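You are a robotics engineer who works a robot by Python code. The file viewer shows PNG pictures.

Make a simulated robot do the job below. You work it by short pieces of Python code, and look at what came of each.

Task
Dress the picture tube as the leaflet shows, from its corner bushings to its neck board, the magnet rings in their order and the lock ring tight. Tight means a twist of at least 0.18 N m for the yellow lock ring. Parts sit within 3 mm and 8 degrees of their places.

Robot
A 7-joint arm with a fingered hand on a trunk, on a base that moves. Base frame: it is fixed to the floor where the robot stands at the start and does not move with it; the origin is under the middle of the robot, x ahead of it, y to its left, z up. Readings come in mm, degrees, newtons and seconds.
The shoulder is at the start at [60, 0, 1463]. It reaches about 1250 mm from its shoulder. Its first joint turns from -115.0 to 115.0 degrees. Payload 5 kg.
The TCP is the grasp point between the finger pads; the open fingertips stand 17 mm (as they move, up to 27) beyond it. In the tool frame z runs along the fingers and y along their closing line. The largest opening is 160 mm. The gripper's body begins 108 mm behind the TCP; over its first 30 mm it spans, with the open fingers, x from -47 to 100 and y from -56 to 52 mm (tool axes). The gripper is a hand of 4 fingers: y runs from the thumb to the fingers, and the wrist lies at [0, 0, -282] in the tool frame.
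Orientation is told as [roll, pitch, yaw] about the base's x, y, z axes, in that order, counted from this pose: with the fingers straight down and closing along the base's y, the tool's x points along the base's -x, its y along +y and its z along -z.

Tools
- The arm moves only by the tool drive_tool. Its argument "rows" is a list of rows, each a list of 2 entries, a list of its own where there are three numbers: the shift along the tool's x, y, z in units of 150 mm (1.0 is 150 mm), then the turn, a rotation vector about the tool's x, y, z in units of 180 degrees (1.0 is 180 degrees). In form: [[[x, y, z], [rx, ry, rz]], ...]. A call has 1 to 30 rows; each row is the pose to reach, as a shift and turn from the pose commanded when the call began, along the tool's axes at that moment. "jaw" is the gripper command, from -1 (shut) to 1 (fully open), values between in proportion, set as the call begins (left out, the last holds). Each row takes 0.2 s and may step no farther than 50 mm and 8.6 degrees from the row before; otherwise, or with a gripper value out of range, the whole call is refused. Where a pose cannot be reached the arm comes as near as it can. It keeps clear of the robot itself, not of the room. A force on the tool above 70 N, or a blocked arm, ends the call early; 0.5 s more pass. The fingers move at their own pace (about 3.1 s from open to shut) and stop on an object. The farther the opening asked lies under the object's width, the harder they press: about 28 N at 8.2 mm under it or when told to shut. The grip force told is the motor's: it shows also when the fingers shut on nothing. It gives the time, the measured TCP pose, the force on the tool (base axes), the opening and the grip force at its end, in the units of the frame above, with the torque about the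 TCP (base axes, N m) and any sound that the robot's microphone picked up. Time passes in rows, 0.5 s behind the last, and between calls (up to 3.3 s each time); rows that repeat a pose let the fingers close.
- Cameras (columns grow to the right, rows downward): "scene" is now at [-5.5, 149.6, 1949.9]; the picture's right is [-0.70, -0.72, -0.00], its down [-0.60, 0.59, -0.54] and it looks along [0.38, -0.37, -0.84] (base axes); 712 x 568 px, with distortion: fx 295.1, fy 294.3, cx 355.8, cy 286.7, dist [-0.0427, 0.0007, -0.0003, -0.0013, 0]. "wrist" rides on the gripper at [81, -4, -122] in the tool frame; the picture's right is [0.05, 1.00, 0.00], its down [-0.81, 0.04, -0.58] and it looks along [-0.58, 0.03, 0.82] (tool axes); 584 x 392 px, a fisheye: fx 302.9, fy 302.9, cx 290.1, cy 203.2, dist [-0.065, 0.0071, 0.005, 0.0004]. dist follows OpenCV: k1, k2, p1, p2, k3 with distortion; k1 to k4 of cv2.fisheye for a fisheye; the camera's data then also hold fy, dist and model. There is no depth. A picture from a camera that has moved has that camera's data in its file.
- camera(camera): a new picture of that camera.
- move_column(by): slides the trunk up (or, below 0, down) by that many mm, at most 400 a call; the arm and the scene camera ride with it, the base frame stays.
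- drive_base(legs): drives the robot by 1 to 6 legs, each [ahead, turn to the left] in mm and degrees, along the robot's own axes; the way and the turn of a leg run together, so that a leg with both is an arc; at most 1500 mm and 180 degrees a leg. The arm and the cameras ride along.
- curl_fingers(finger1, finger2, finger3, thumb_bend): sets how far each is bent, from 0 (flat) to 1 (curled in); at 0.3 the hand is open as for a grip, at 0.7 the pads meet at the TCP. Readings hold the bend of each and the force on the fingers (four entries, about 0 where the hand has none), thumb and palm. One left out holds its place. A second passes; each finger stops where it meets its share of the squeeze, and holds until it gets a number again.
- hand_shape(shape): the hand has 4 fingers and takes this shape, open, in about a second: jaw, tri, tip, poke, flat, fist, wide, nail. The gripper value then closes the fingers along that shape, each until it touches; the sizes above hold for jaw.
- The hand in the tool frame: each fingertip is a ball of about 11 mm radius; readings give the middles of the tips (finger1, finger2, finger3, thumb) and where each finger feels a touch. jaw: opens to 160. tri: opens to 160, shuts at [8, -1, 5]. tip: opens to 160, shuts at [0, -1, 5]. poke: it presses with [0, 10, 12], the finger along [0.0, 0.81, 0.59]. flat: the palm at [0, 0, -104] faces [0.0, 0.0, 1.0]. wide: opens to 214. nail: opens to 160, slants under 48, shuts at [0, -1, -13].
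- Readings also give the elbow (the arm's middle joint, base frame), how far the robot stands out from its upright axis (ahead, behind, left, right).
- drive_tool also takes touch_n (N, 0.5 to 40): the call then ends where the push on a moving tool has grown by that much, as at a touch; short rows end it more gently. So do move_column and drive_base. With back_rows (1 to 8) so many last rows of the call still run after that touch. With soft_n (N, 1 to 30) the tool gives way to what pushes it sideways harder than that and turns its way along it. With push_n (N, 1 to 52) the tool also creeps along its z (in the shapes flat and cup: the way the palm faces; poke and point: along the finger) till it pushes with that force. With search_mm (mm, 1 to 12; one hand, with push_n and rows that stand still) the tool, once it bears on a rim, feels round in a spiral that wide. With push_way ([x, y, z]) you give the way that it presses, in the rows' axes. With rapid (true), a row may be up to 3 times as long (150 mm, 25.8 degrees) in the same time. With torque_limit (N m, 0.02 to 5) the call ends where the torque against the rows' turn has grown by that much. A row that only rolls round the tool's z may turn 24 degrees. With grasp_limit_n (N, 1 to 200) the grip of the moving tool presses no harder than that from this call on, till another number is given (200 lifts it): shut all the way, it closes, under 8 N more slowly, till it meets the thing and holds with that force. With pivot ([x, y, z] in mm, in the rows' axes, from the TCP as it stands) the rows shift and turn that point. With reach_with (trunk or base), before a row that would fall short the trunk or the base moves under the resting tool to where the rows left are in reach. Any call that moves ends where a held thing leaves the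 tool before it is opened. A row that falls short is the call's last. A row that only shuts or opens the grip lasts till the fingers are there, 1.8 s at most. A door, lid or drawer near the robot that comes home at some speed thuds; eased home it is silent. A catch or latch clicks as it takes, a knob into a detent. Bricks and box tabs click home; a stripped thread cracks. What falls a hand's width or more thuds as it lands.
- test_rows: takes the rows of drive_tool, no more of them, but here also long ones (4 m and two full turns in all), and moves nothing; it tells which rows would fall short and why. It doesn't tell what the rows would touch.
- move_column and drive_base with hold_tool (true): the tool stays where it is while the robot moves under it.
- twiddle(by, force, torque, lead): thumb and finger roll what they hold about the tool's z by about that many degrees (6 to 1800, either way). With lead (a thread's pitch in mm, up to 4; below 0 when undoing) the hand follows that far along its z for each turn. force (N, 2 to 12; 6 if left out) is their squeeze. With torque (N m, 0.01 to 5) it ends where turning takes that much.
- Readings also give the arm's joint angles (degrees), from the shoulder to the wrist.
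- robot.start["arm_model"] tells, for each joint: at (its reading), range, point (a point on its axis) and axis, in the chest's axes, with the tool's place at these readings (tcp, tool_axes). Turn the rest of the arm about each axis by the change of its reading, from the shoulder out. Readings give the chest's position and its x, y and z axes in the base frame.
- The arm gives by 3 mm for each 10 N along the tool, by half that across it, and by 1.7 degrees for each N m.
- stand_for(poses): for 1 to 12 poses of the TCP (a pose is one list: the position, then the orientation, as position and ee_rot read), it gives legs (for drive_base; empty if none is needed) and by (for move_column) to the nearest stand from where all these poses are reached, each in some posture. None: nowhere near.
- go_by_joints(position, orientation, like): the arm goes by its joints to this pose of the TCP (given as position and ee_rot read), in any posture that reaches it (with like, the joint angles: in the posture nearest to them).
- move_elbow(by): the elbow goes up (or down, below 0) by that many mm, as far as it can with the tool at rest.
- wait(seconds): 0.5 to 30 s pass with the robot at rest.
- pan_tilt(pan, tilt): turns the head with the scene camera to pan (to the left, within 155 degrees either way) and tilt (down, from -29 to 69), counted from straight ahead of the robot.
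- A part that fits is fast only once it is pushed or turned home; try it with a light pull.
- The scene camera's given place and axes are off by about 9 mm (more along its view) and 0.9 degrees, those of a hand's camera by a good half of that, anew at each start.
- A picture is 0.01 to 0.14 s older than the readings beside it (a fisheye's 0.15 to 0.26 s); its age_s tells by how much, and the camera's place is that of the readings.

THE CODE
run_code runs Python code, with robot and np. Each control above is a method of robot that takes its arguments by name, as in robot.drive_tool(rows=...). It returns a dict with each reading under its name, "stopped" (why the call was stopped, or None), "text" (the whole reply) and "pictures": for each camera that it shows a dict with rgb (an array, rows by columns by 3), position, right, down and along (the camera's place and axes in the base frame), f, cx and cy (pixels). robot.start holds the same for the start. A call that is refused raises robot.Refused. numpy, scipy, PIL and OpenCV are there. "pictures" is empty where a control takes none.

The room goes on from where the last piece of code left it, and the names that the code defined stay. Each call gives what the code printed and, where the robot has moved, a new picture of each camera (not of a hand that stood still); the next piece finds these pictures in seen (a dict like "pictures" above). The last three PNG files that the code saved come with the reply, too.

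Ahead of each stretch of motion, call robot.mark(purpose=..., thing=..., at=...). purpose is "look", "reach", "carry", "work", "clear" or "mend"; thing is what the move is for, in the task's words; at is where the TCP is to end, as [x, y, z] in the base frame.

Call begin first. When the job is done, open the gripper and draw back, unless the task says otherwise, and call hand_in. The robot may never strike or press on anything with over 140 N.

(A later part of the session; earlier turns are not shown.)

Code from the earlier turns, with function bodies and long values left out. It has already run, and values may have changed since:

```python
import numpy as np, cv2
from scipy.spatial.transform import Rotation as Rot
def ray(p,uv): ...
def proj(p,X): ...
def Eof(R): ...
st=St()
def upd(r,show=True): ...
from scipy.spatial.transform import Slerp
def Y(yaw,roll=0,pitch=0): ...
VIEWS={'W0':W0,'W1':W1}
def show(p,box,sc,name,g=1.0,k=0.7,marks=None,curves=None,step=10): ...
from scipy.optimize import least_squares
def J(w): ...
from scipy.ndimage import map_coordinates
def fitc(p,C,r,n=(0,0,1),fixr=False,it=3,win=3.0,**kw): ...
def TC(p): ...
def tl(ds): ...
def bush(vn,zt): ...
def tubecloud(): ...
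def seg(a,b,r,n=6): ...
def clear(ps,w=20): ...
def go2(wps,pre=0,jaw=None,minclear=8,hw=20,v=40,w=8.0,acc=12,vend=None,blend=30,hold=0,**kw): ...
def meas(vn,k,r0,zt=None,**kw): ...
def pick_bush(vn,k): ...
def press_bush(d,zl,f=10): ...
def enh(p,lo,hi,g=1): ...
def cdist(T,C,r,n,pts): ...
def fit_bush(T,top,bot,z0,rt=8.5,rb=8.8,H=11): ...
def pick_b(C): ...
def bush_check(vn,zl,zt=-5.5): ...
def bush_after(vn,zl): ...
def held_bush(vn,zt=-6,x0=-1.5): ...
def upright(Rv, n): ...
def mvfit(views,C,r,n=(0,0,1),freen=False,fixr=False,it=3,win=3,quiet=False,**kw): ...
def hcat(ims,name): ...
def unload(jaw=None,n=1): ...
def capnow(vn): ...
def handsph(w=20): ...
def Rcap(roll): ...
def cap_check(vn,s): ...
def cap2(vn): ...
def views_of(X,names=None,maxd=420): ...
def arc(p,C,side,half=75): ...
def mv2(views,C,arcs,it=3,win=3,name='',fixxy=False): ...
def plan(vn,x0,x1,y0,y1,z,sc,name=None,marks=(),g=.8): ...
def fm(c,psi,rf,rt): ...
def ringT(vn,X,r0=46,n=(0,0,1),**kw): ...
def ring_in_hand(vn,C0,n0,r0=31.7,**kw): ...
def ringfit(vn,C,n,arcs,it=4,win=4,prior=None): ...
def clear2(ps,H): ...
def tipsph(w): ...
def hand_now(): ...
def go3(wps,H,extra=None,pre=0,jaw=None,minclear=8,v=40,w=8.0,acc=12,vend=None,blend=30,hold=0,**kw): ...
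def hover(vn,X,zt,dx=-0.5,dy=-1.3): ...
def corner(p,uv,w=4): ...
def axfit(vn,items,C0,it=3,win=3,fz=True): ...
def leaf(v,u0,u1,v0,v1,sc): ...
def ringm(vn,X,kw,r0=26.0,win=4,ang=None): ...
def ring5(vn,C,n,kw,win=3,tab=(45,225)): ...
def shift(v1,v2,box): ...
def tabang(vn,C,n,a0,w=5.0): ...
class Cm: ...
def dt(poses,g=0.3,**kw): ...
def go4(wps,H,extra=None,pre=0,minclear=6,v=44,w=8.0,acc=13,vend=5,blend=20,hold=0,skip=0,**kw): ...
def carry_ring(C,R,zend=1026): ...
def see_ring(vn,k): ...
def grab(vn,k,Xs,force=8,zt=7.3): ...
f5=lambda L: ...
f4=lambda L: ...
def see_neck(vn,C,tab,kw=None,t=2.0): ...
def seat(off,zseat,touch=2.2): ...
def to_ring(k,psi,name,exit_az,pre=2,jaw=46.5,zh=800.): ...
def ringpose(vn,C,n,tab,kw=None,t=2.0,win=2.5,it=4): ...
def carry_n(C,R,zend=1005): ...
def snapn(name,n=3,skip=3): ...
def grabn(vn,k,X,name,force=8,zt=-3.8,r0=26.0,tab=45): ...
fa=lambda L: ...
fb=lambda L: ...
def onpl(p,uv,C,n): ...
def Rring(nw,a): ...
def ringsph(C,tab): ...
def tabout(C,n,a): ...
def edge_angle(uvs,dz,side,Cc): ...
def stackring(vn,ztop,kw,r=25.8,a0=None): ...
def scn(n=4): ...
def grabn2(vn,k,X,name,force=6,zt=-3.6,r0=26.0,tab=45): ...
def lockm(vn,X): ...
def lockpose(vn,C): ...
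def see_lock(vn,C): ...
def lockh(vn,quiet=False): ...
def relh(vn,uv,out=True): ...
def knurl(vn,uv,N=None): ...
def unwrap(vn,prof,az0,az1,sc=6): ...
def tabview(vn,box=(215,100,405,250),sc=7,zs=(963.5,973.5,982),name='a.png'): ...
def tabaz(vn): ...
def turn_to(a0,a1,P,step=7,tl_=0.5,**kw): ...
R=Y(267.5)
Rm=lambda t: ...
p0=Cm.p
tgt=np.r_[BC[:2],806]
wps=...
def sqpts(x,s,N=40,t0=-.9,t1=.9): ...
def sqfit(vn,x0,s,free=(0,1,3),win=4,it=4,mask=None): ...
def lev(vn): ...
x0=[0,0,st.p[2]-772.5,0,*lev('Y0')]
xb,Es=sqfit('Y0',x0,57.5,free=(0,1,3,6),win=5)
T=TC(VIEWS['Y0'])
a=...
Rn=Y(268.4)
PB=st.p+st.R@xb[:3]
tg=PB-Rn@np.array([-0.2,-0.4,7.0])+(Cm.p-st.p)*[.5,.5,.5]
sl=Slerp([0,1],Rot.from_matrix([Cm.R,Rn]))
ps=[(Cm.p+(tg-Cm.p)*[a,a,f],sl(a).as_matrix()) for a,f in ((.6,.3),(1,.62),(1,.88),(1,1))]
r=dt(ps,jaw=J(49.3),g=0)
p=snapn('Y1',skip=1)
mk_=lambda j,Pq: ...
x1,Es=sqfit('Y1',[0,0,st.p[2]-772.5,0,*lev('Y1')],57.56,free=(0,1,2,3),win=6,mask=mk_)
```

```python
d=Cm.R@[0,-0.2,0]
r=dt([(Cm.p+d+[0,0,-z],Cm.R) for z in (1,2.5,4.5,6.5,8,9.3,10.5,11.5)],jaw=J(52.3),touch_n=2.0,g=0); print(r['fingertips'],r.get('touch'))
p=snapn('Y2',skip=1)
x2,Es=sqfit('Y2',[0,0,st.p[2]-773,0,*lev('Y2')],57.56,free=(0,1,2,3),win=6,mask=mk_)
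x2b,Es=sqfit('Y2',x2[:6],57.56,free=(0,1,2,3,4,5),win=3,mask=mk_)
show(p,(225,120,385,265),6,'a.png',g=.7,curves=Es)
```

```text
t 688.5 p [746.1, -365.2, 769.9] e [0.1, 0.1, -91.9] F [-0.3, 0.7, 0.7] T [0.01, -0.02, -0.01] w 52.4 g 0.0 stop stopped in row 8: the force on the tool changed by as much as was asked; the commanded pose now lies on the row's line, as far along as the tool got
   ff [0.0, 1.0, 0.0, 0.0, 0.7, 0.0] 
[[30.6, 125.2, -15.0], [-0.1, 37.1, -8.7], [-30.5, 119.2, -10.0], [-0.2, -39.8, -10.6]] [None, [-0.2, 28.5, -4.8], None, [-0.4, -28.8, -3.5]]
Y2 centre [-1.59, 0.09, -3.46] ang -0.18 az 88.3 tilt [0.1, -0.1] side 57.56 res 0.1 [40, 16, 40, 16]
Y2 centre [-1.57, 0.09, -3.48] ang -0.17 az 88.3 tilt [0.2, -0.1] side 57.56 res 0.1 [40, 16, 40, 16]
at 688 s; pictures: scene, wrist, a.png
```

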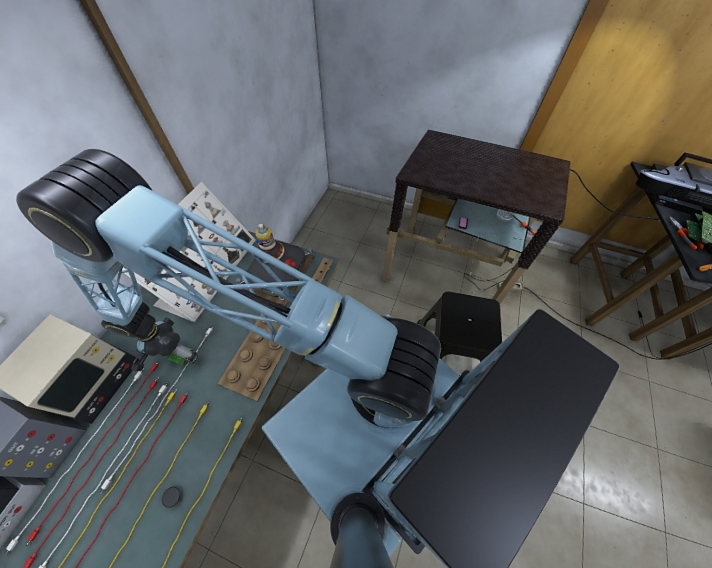

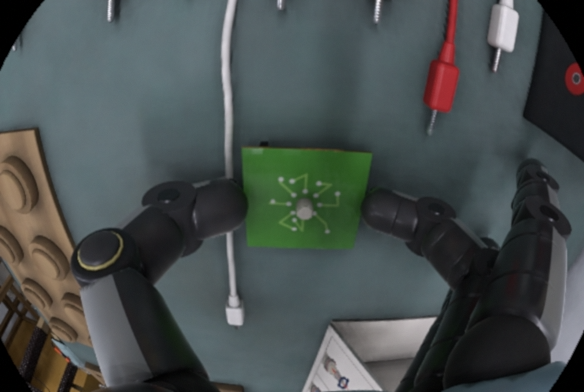

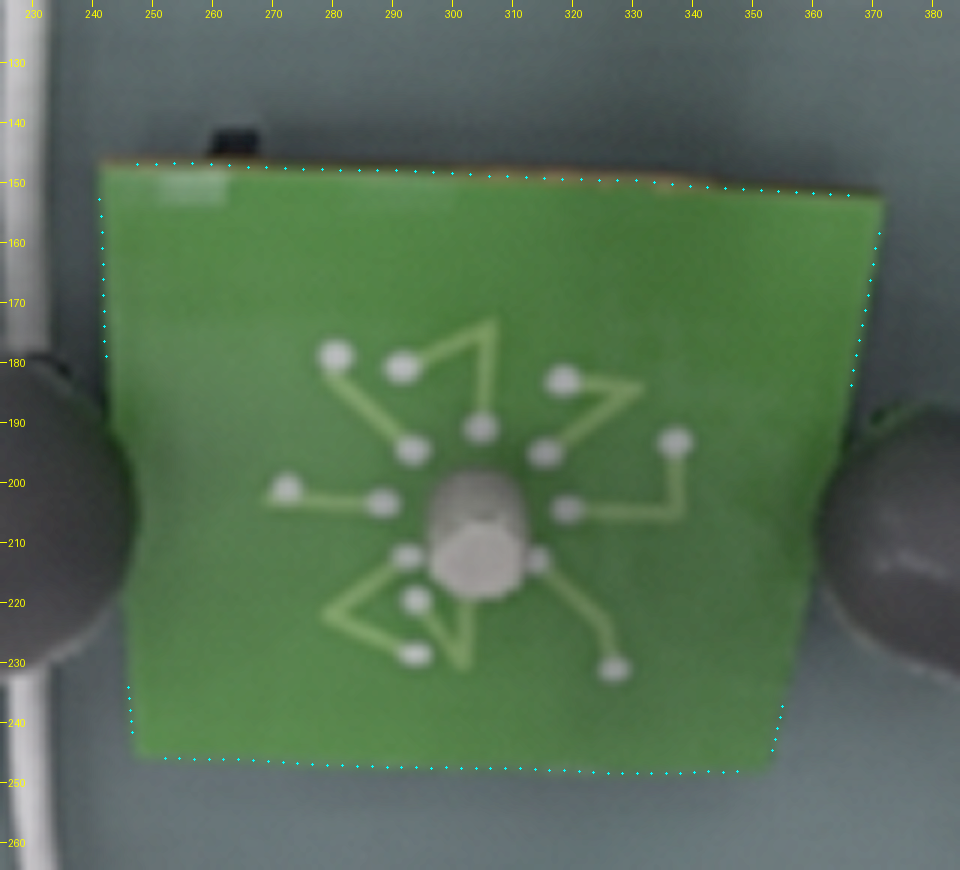

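```python
Cm.p=st.p+[0,0,-0.2]; b=Cm.p.copy()
r=dt([(b+[0,0,-z],Cm.R) for z in (0,.4,.8,1.0,1.0)],jaw=-1,grasp_limit_n=6,g=0); print(r['fingertips'],r.get('touch'))
p=snapn('Y3',skip=1); x3,Es=sqfit('Y3',x2[:6],57.56,free=(0,1,2,3,4,5),win=4,mask=mk_)
assert r['finger forces'][1]>2 and r['grip_width']>41
robot.mark(purpose='carry',thing='green neck board',at=[573,-774,1020])
r=dt([(Cm.p+[0,0,z],Cm.R) for z in (2,5,9,15)],g=0); print(r['fingertips'],r.get('touch'))
p=snapn('Y4',skip=1); x4,Es=sqfit('Y4',x3[:6],57.56,free=(0,1,2,3,4,5),win=4,mask=mk_)
show(p,(225,120,385,265),6,'a.png',g=.7,curves=Es)
```

```text
t 689.8 p [746.3, -365.2, 770.0] e [0.2, 0.1, -91.9] F [-0.3, -0.1, 3.6] T [0.01, -0.06, -0.01] w 51.8 g 5.2 stop None
   ff [0.1, 4.4, 0.0, 0.1, 3.7, 0.1] 
[[30.0, 105.3, -0.7], [0.6, 36.3, -7.1], [-29.7, 108.7, -2.3], [0.6, -38.3, -11.1]] [None, [-0.4, 28.1, -3.7], None, [-0.3, -30.2, -4.5]]
Y3 centre [-1.6, -0.15, -3.23] ang -0.14 az 88.2 tilt [0.2, -0.1] side 57.56 res 0.07 [40, 16, 40, 16]
t 691.4 p [748.8, -365.7, 782.8] e [0.1, 0.1, -91.9] F [0.3, 0.8, -0.5] T [0.01, -0.01, 0.01] w 29.8 g 0.0 stop stopped in row 4: the held thing left the tool; the commanded pose is now the measured one
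   ff [0.1, 0.1, 0.1, 0.0, 0.0, 0.0] 
[[30.0, 122.6, -12.6], [0.5, 24.1, -11.7], [-29.8, 122.5, -12.9], [0.1, -27.5, -14.7]] None
Y4 centre [-1.67, -0.22, -3.24] ang 0.11 az 88.0 tilt [0.9, 2.7] side 57.56 res 0.06 [0, 0, 0, 11]
at 692 s; pictures: scene, wrist, a.png
```

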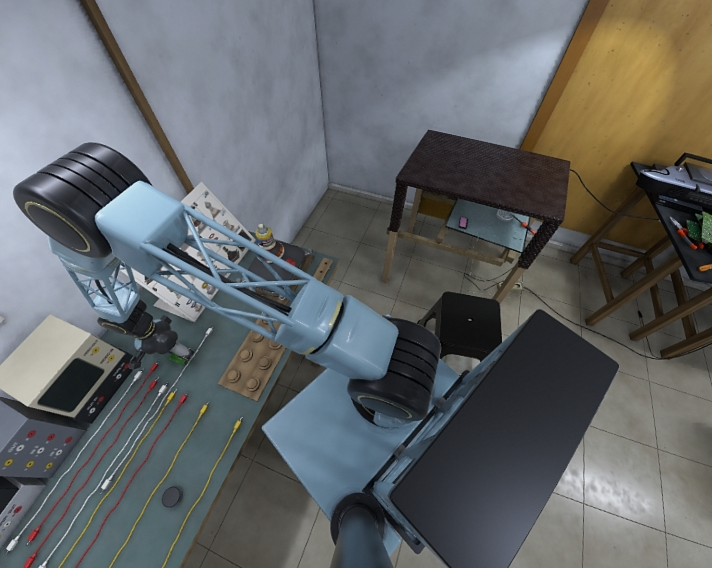

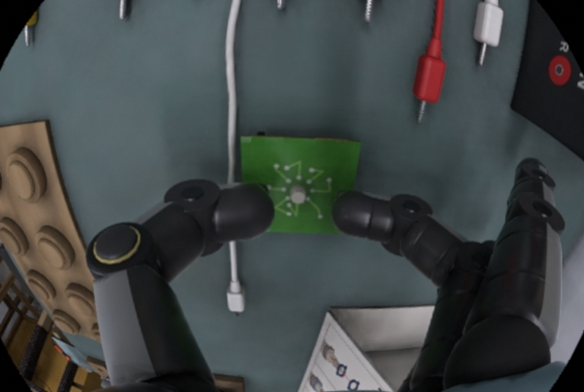

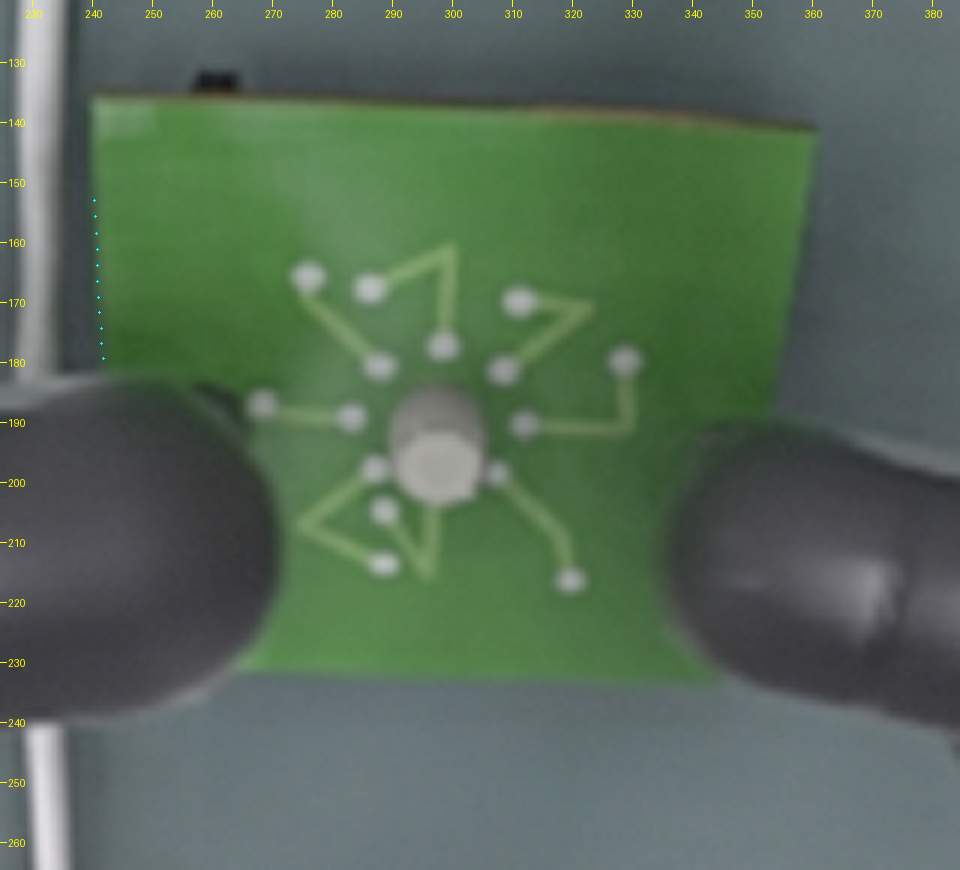

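```python
robot.mark(purpose='mend',thing='green neck board',at=[746.3,-366,771])
x4,Es=sqfit('Y4',[0,-3,8,0,*lev('Y4')],57.56,free=(0,1,2,3),win=8,mask=lambda j,Pq: j in(1,3) and Pq[0]<10 or j==2 and abs(Pq[1]+3)>12)
Cm.p=st.p.copy(); Cm.R=Y(268.2); d=Cm.R@np.r_[(x4[:2]-[-0.5,0.1])*0.75,0]; b=Cm.p.copy()
r=dt([(b+d*f+[0,0,-z],Cm.R) for f,z in ((.4,0),(.8,.5),(1,2),(1,x4[2]-3.5))],jaw=J(49.6),g=0); print(r['fingertips'])
p=snapn('Y5',skip=1); x5,Es=sqfit('Y5',[-.5,0,3.5,0,*lev('Y5')],57.56,free=(0,1,2,3),win=6,mask=mk_)
show(p,(225,120,385,265),6,'a.png',g=.7,curves=Es)
```

```text
Y4 centre [-1.72, -2.66, 9.21] ang 0.06 az 88.0 tilt [0.1, -0.1] side 57.56 res 0.08 [40, 11, 18, 11]
t 693.9 p [746.4, -366.6, 777.8] e [0.1, 0.1, -91.9] F [0.4, -0.9, 0.3] T [0.01, 0.0, 0.01] w 49.6 g 0.1 stop None
   ff [0.0, 0.1, 0.0, 0.0, 0.0, 0.0] 
[[30.2, 124.2, -13.3], [0.5, 35.5, -10.3], [-29.5, 125.1, -15.1], [-0.3, -36.8, -11.6]]
Y5 centre [-0.48, -1.0, 4.34] ang 0.12 az 88.0 tilt [0.1, -0.1] side 57.56 res 0.07 [40, 16, 40, 16]
at 694 s; pictures: scene, wrist, a.png
```

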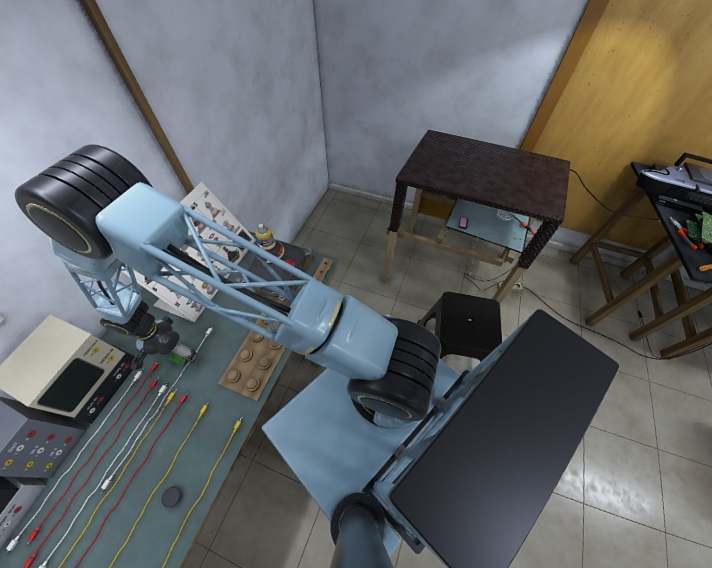

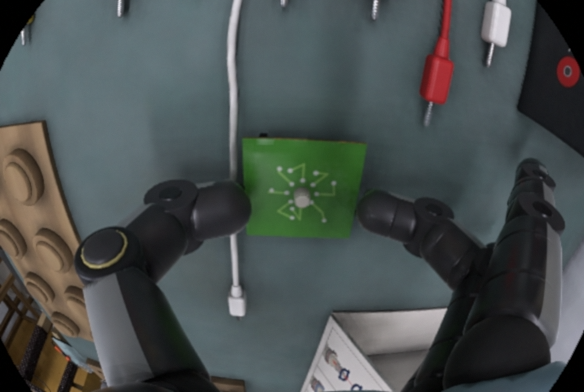

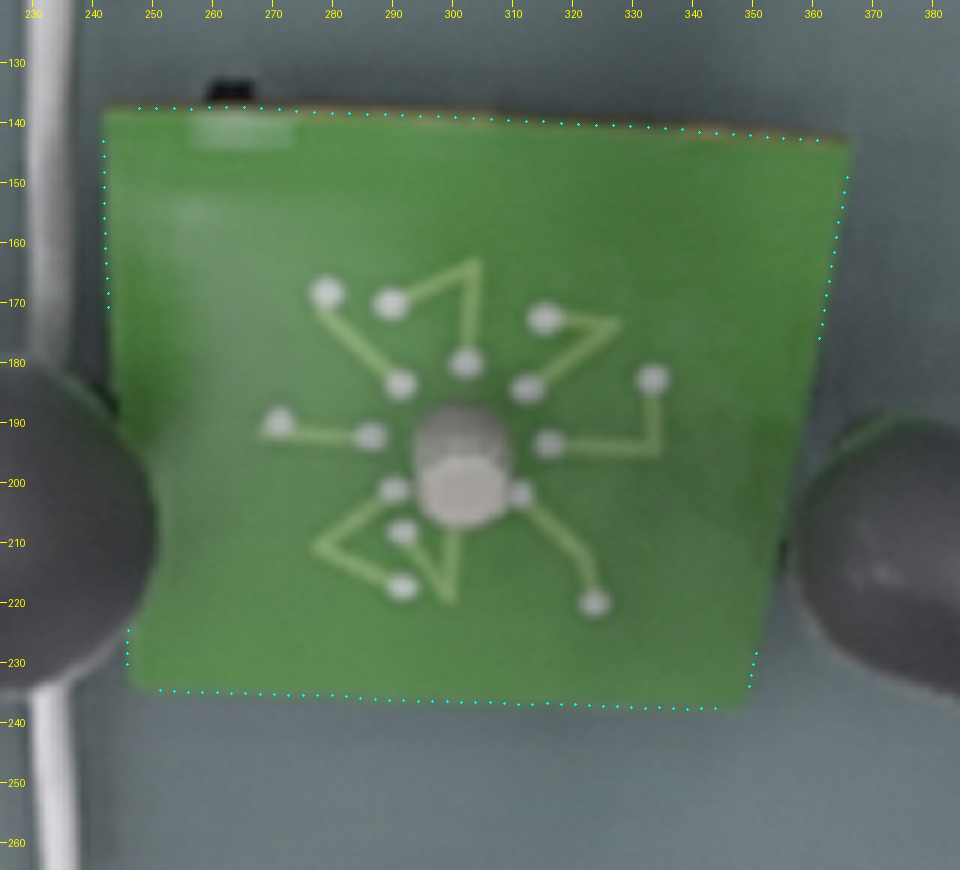

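```python
d=Cm.R@[0,-1.1,0]; b=Cm.p.copy()
r=dt([(b+d*f+[0,0,-z],Cm.R) for f,z in ((1,.8),(1,2.5),(1,4.5),(1,5.8),(1,6.4))],g=0); print(r['fingertips'],r.get('touch'))
p=snapn('Y6',skip=1); x6,Es=sqfit('Y6',[-.5,0,-2,0,*lev('Y6')],57.56,free=(0,1,2,3,4,5),win=6,mask=mk_)
show(p,(225,120,385,265),6,'a.png',g=.6,curves=Es)
```

```text
t 695.2 p [744.2, -366.2, 772.0] e [0.2, 0.1, -91.9] F [1.2, 0.8, 0.8] T [-0.01, 0.0, 0.0] w 49.6 g 0.1 stop None
   ff [0.1, 1.0, 0.0, 0.0, 0.0, 0.0] 
[[30.2, 124.2, -13.3], [0.5, 35.5, -10.3], [-29.5, 125.1, -15.1], [-0.3, -36.8, -11.6]] [None, [0.1, 29.0, -2.6], None, None]
Y6 centre [-0.72, -0.17, -1.96] ang 0.16 az 87.9 tilt [0.1, -0.1] side 57.56 res 0.09 [40, 16, 40, 16]
at 695 s; pictures: scene, wrist, a.png
```

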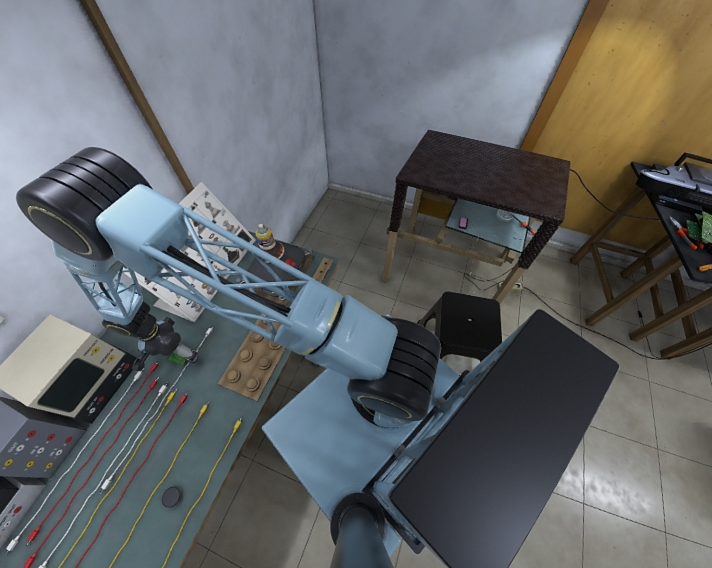

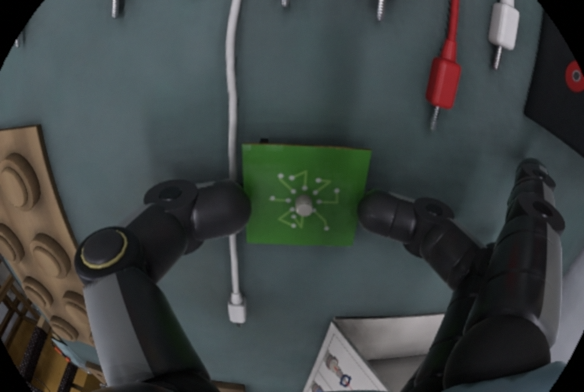

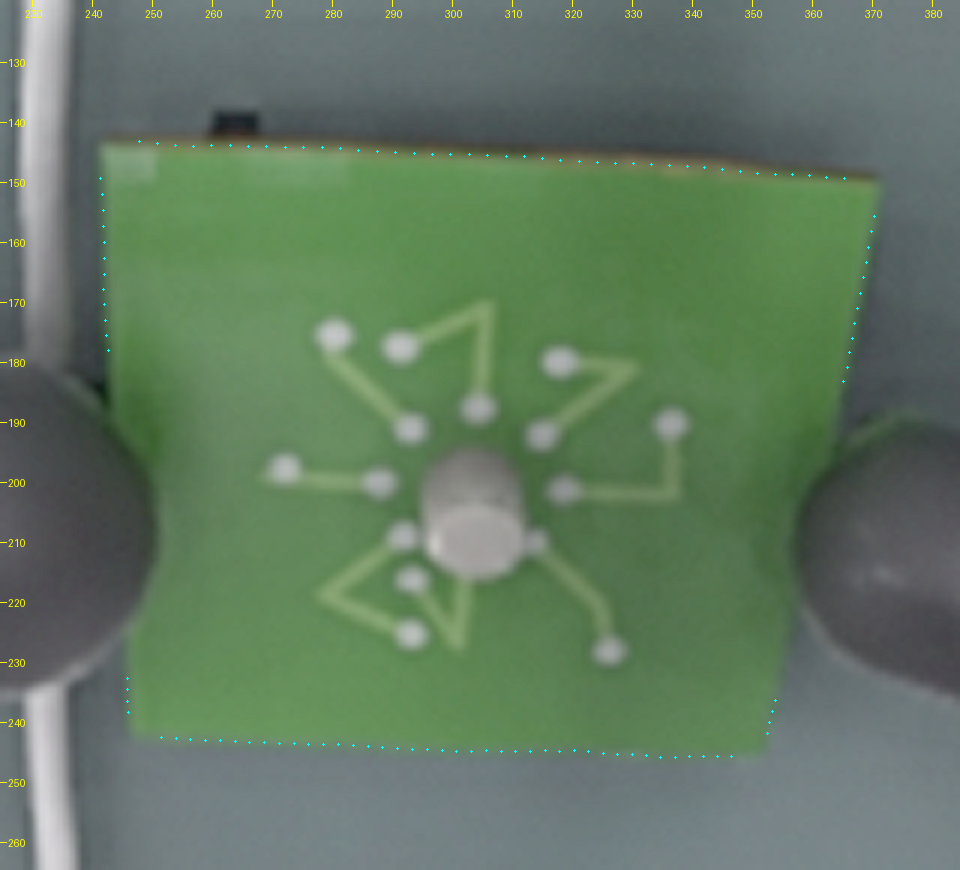

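```python
b=Cm.p.copy()
r=dt([(b+[0,0,-z],Cm.R) for z in (0,0,.3,.5)],jaw=-1,grasp_limit_n=6,g=0); print(r['fingertips'],r.get('touch'))
p=snapn('Y7',skip=1); x7,Es=sqfit('Y7',x6[:6],57.56,free=(0,1,2,3,4,5),win=4,mask=mk_)
show(p,(225,120,385,265),6,'a.png',g=.6,curves=Es)
```

```text
t 696.5 p [744.3, -366.3, 771.6] e [0.2, 0.1, -91.9] F [-0.1, 0.4, 2.0] T [0.01, 0.02, -0.01] w 47.0 g 6.0 stop None
   ff [0.1, 6.3, 0.0, 0.0, 6.9, 0.0] 
[[29.4, 107.7, -2.1], [0.5, 32.3, -12.1], [-29.6, 108.9, -1.8], [-0.3, -35.4, -13.4]] [None, [2.5, 27.5, -3.7], None, [2.4, -30.9, -3.1]]
Y7 centre [-0.67, -0.34, -2.29] ang 0.08 az 88.0 tilt [0.2, -0.0] side 57.56 res 0.09 [40, 16, 40, 16]
at 697 s; pictures: scene, wrist, a.png
```

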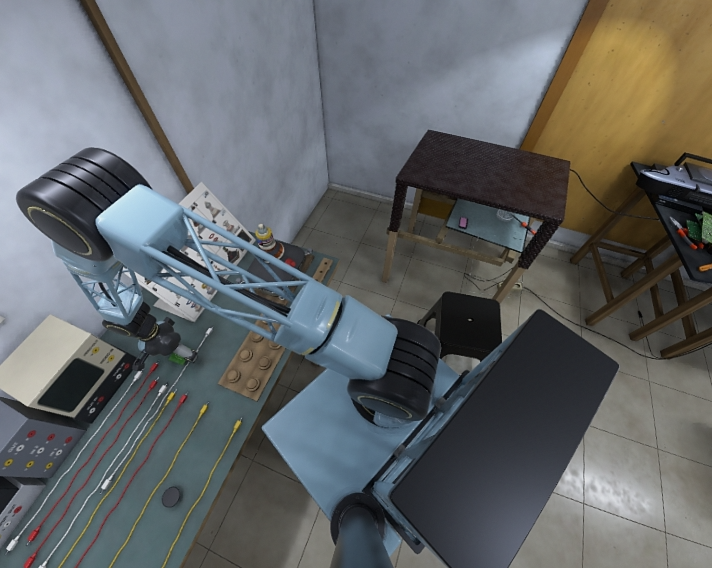

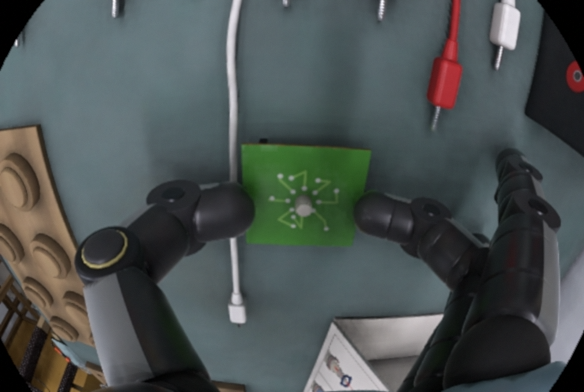

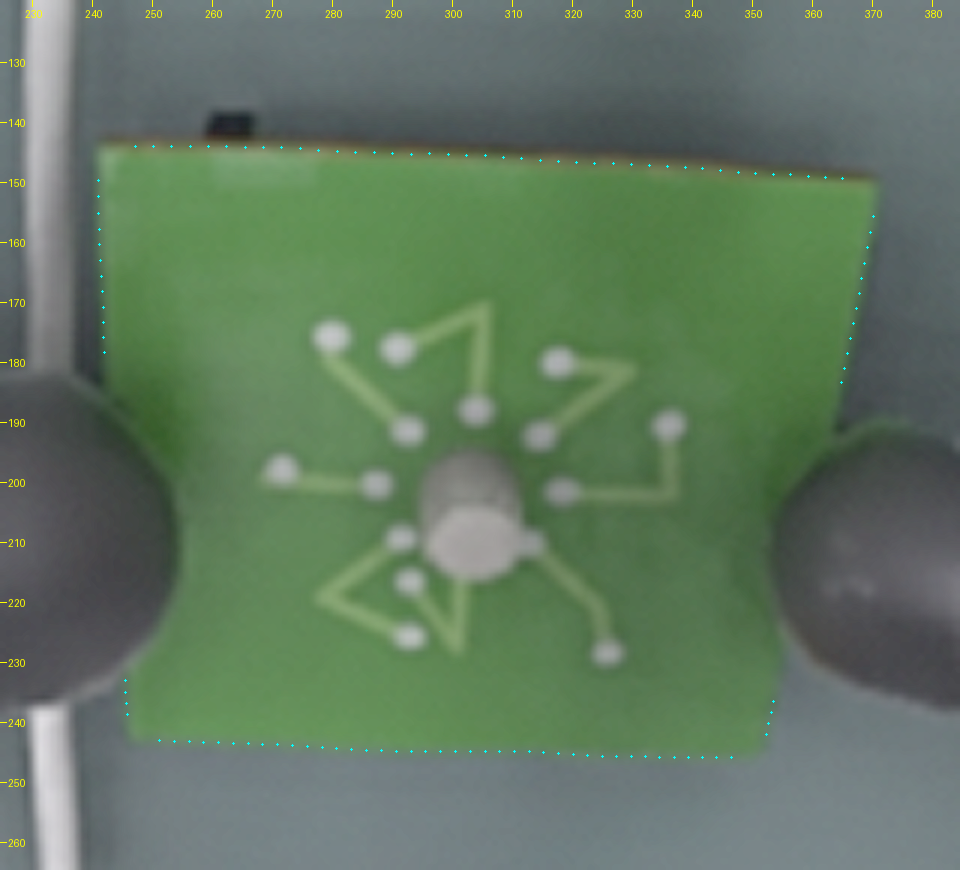

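```python
robot.mark(purpose='carry',thing='green neck board',at=[573,-774,1020])
r=dt([(Cm.p+[0,0,z],Cm.R) for z in (1.5,4,8,15)],g=0); print(r['fingertips'],r.get('touch'))
p=snapn('Y8',skip=1); x8,Es=sqfit('Y8',x7[:6],57.56,free=(0,1,2,3,4,5),win=4,mask=mk_)
show(p,(225,120,385,265),6,'a.png',g=.6,curves=Es)
```

```text
t 697.7 p [743.4, -367.3, 774.6] e [0.1, 0.1, -91.9] F [0.5, -0.8, -0.7] T [-0.01, -0.01, -0.01] w 32.3 g 5.7 stop stopped in row 4: the held thing left the tool; the commanded pose is now the measured one
   ff [0.0, 0.1, 0.1, 0.1, 0.5, 0.0] 
[[30.5, 101.7, 0.6], [-0.3, 23.7, -13.8], [-30.1, 102.0, 1.2], [0.0, -28.4, -15.6]] [None, None, None, [-0.1, -20.0, -3.0]]
Y8 centre [18.45, -15.36, -34.32] ang 1.03 az 87.1 tilt [6.0, 18.0] side 57.56 res 0.07 [25, 3, 25, 0]
at 698 s; pictures: scene, wrist, a.png
```

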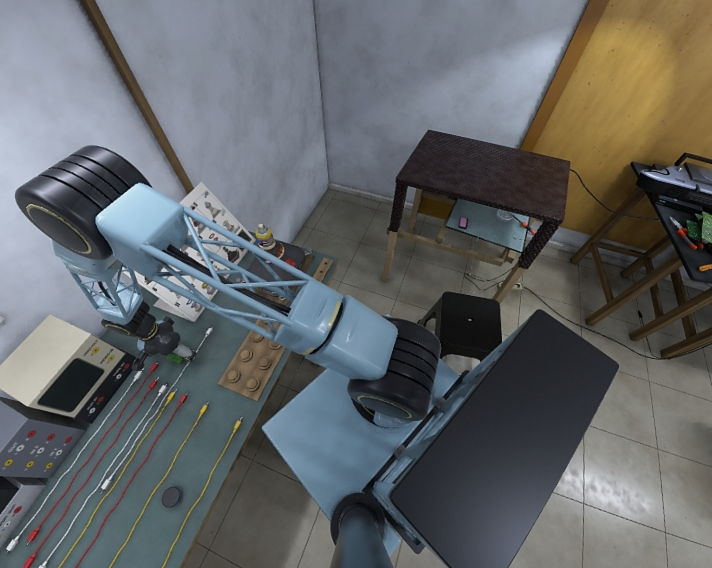

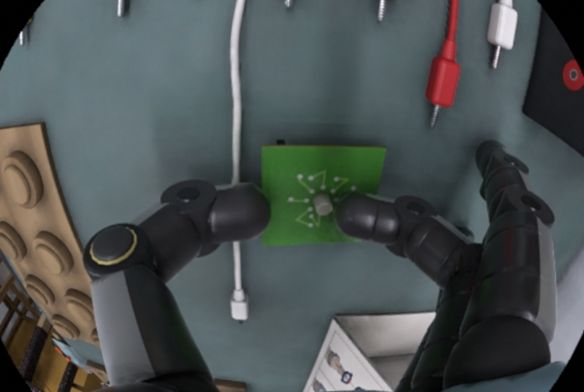

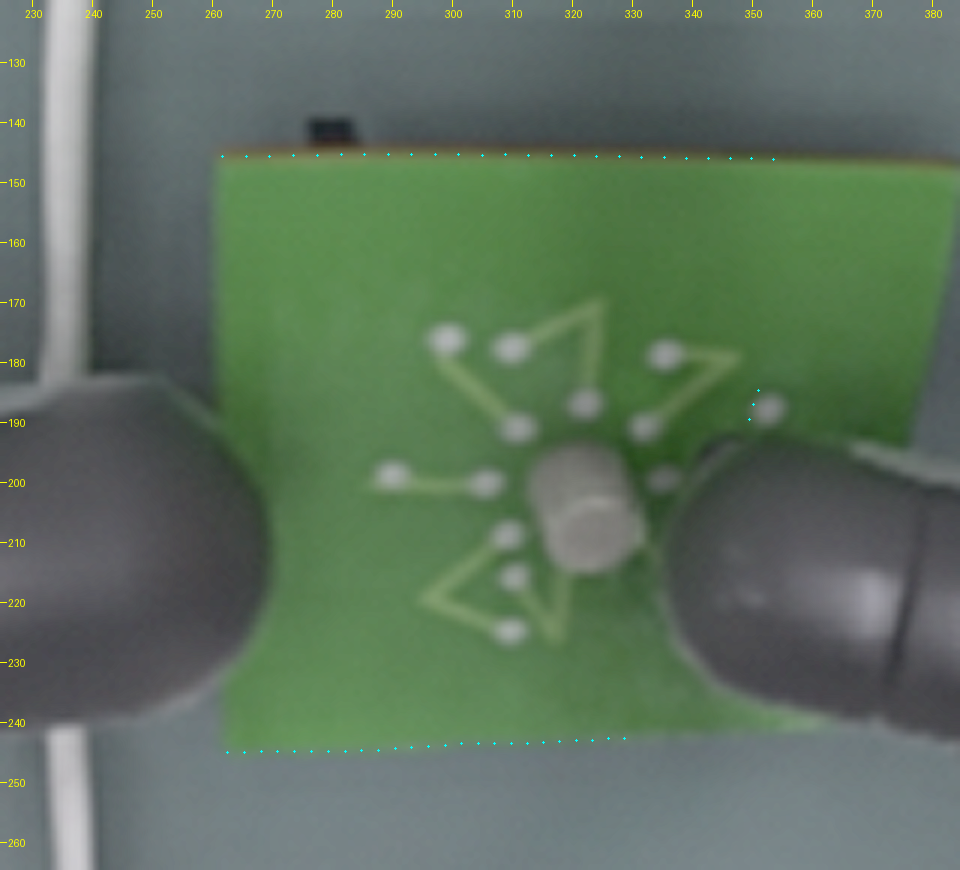

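```python
robot.mark(purpose='mend',thing='green neck board',at=[754,-366,777.5])
Cm.p=st.p.copy(); Cm.R=Y(268.2); b=Cm.p.copy()
r=dt([(b+[min(4,z*.2),0,z],Cm.R) for z in (0,0.5,3,12,24,32)],jaw=J(48),g=0)
r=upd(robot.hand_shape(shape='tri')); print(r['fingertips'])
p=snapn('Y9',skip=1); T=TC(p)
show(p,(225,80,405,240),6,'a.png',g=.7)
```

```text
t 700.5 p [747.4, -366.8, 807.3] e [0.2, 0.1, -91.9] F [-0.4, -0.5, 0.6] T [0.01, 0.0, 0.0] w 48.2 g 0.0 stop None
   ff [0.0, 0.0, 0.1, 0.0, 0.1, 0.0] 
t 701.4 p [747.4, -366.7, 807.1] e [0.1, 0.1, -91.9] F [0.3, 0.7, -0.4] T [-0.03, 0.02, -0.02] w 160.0 g 0.2 stop None
[[29.4, 90.5, 5.7], [0.4, 89.6, 6.5], [-30.1, 125.0, -14.7], [0.2, -91.6, 4.9]]
at 701 s; pictures: scene, wrist, a.png
```

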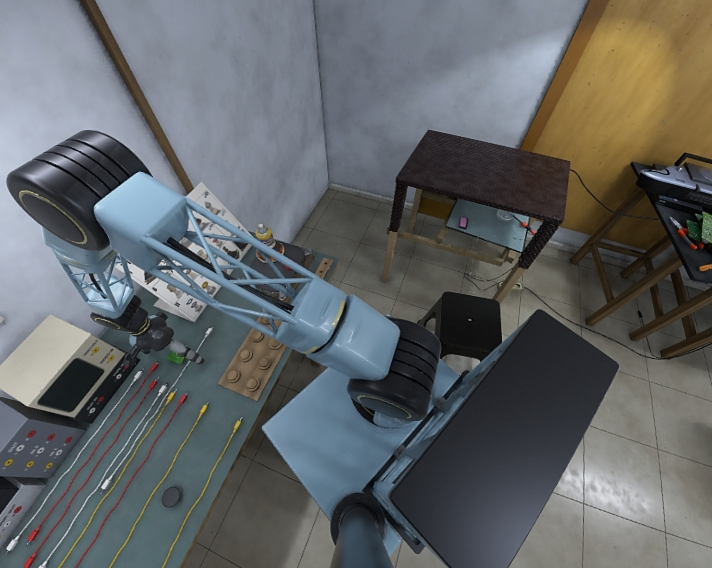

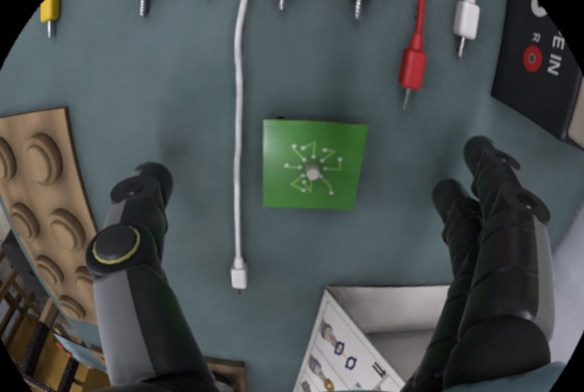

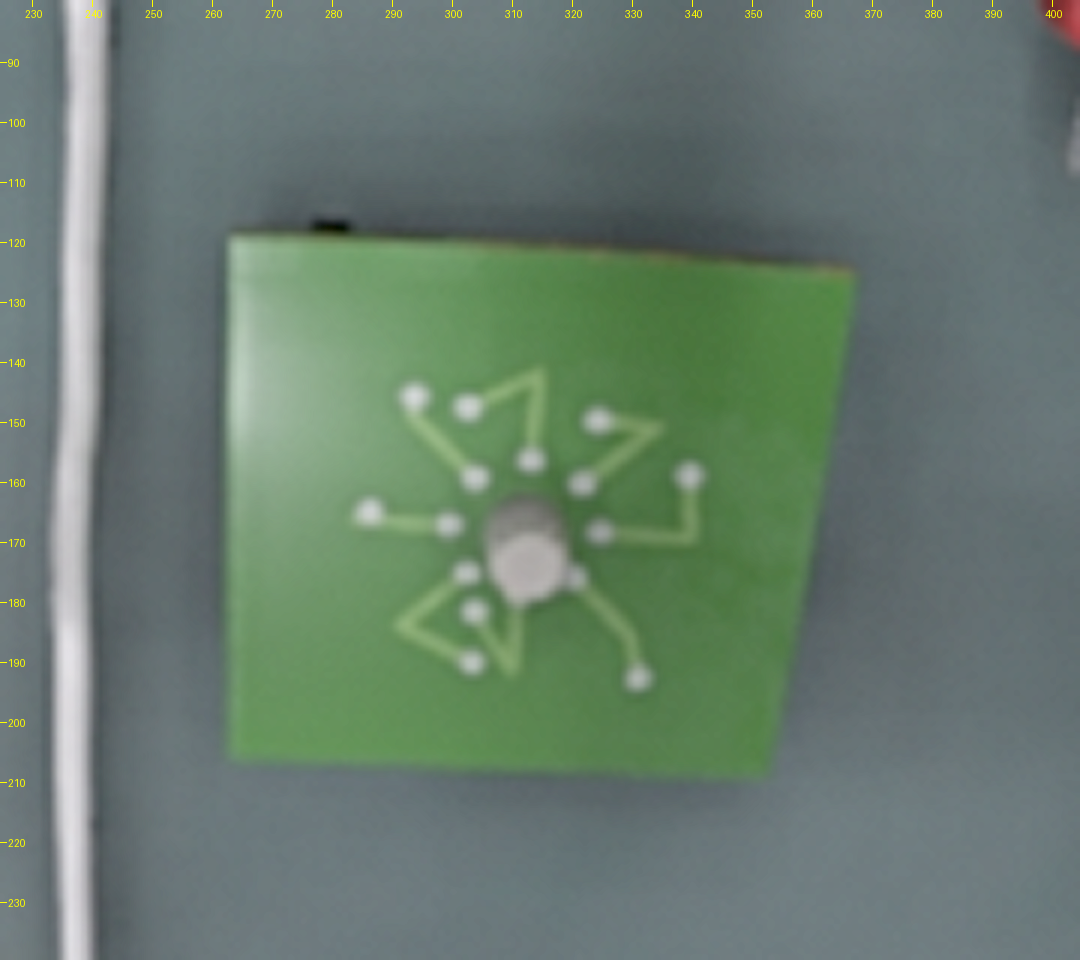

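```python
x9,Es=sqfit('Y9',[-3,6,34,0,*lev('Y9')],57.56,free=(0,1,2,3),win=8); PB=st.p+st.R@x9[:3]; print(PB)
Cm.p=st.p.copy(); Cm.R=st.R.copy(); Rn=Y(Eof(st.R)[2]%360-np.degrees(x9[3]))
tg=PB-Rn@np.array([4,-0.6,21.]); sl=Slerp([0,1],Rot.from_matrix([Cm.R,Rn]))
ps=[(Cm.p+(tg-Cm.p)*f,sl(f).as_matrix()) for f in (.08,.2,.35,.5,.65,.8,.92,1)]
r=dt(ps,jaw=J(66),g=0); print(r['fingertips'])
p=snapn('Y10',skip=1); mk2=lambda j,Pq: j==3 and -15<Pq[0]<25 or j==1
show(p,(205,90,425,250),5,'a.png',g=.7)
```

```text
Y9 centre [-0.9, 5.77, 32.46] ang 0.26 az 87.8 tilt [0.1, -0.1] side 57.56 res 0.09 [40, 40, 40, 40]
[ 753.2 -367.7  774.6]
t 703.5 p [754.1, -372.0, 795.7] e [0.1, 0.1, -91.9] F [-0.4, 0.1, -0.4] T [0.0, -0.03, 0.0] w 71.0 g 0.4 stop None
   ff [0.0, 0.1, 0.0, 0.0, 0.1, 0.0] 
[[30.4, 44.0, 5.6], [0.4, 43.2, 5.4], [-30.0, 124.2, -13.8], [0.6, -51.0, 3.5]]
at 704 s; pictures: scene, wrist, a.png
```

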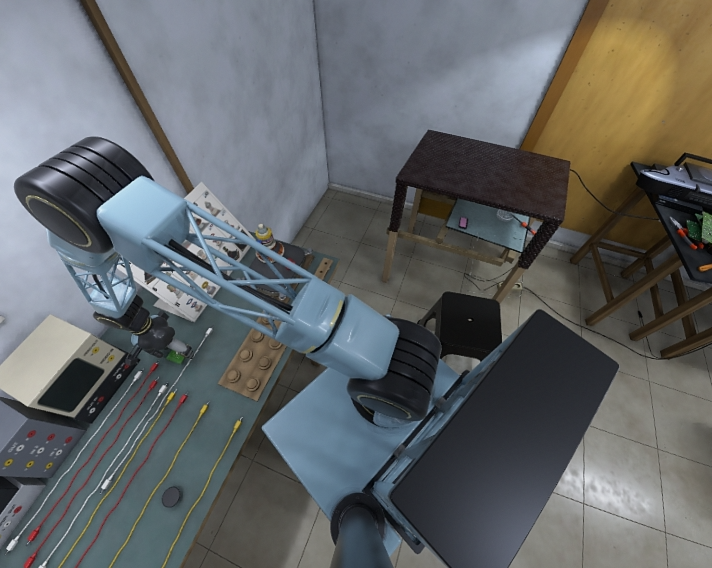

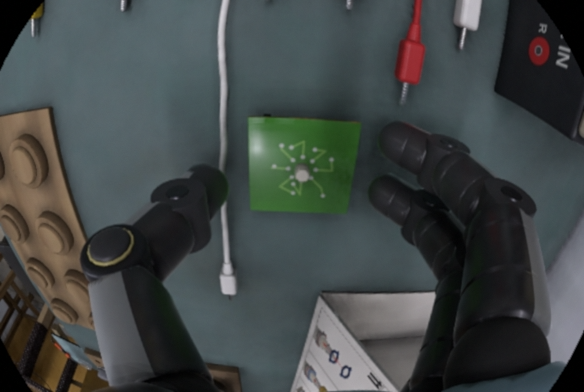

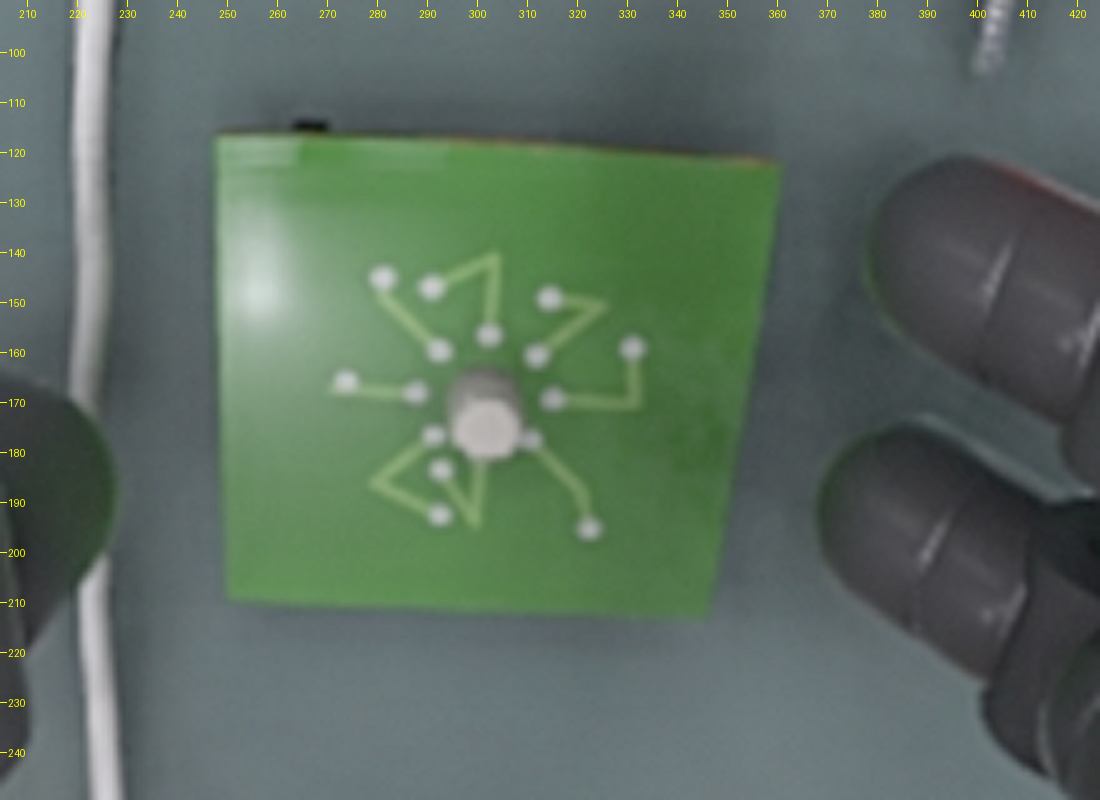

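```python
x10,Es=sqfit('Y10',[4,-1,21,0,*lev('Y10')],57.56,free=(0,1,2,3),win=8); PB=st.p+st.R@x10[:3]; print(PB)
r=upd(robot.hand_shape(shape='jaw')); print(r['fingertips'])
Rn=Y(Eof(st.R)[2]%360-np.degrees(x10[3])); off=(Cm.p-st.p)*.5
tg=PB-Rn@np.array([0,-1.0,11.])+off; sl=Slerp([0,1],Rot.from_matrix([Cm.R,Rn])); b=Cm.p.copy()
ps=[(b+(tg-b)*[f,f,g_],sl(f).as_matrix()) for f,g_ in ((.1,0),(.25,0),(.4,0),(.6,0),(.8,0),(.95,0),(1,.05),(1,.2),(1,.5),(1,.85),(1,1))]
r=dt(ps,jaw=J(65),g=0); print(r['fingertips'])
p=snapn('Y11',skip=1); mk2=lambda j,Pq: j==3 and -15<Pq[0]<15
x11,Es=sqfit('Y11',[0,-1,11,0,*lev('Y11')],57.56,free=(0,1,2,3),win=6,mask=mk2)
show(p,(205,100,425,270),5,'a.png',g=.7,curves=Es)
```

```text
Y10 centre [3.99, -0.83, 21.41] ang 0.2 az 87.9 tilt [0.1, -0.1] side 57.56 res 0.1 [40, 40, 40, 40]
[ 753.4 -367.9  774.3]
t 704.4 p [754.1, -371.9, 795.7] e [0.1, 0.1, -91.9] F [0.5, 0.1, -0.8] T [-0.01, -0.01, 0.01] w 158.6 g 0.1 stop None
[[29.8, 85.9, 6.5], [-0.5, 87.5, 6.5], [-29.9, 92.7, 5.4], [0.0, -89.2, 6.4]]
t 709.0 p [754.6, -368.2, 785.0] e [0.1, 0.1, -91.9] F [0.6, -0.8, 0.3] T [0.0, 0.0, -0.02] w 65.0 g 0.0 stop None
   ff [0.0, 0.1, 0.0, 0.0, 0.0, 0.1] 
[[29.8, 43.2, 6.6], [0.9, 43.6, 7.1], [-30.3, 42.1, 7.1], [-0.8, -45.6, 3.6]]
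Y11 centre [0.28, -0.48, 12.44] ang 0.19 az 87.9 tilt [0.1, -0.1] side 57.56 res 0.09 [40, 40, 40, 17]
at 709 s; pictures: scene, wrist, a.png
```

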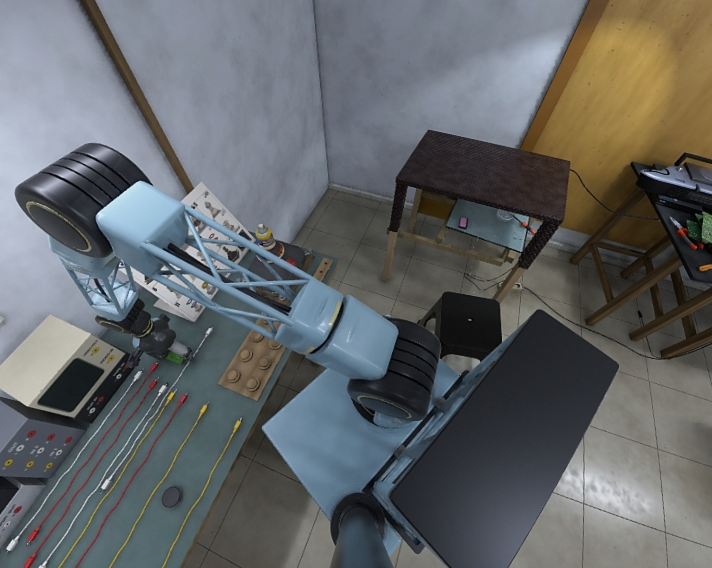

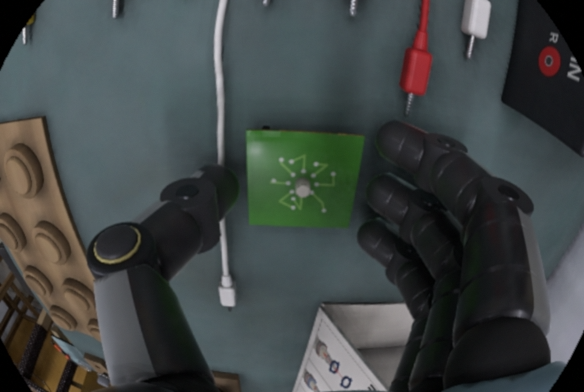

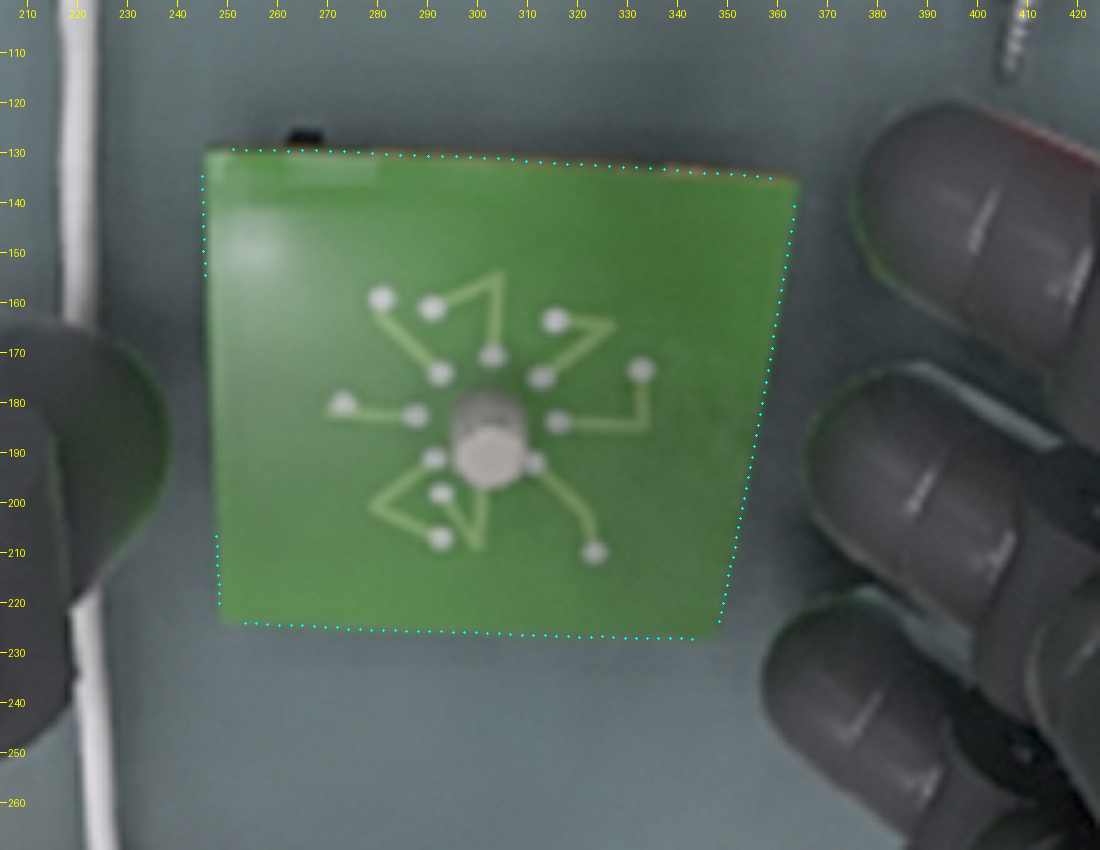

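```python
b=Cm.p.copy()
seq=[(1,2),(3,3.6),(6,4),(9,4.3),(11.3,5),(11.0,6),(10.5,7),(10.3,7.8)]
r=dt([(b+Cm.R@[0.2,y,z],Cm.R) for y,z in seq],touch_n=4,g=0); print(r['fingertips'],r.get('touch'))
p=snapn('Y12',skip=1)
x12,Es=sqfit('Y12',[0,-3,5,0,*lev('Y12')],57.56,free=(0,1,2,3,4,5),win=7,mask=mk2)
show(p,(205,110,425,280),5,'a.png',g=.7,curves=Es)
```

```text
t 710.8 p [765.6, -367.1, 777.8] e [0.3, 0.1, -91.9] F [0.5, 0.1, 2.5] T [0.02, -0.14, -0.01] w 65.3 g 0.1 stop None
   ff [0.8, 1.6, 0.2, 0.0, 0.0, 0.1] 
[[29.8, 43.2, 6.6], [0.9, 43.6, 7.1], [-30.3, 42.1, 7.1], [-0.8, -45.6, 3.6]] [[28.2, 44.7, 18.8], [-2.3, 44.6, 18.9], None, None]
Y12 centre [-0.12, -3.68, 5.19] ang 0.56 az 87.5 tilt [0.1, 0.0] side 57.56 res 0.08 [40, 40, 40, 18]
at 711 s; pictures: scene, wrist, a.png
```

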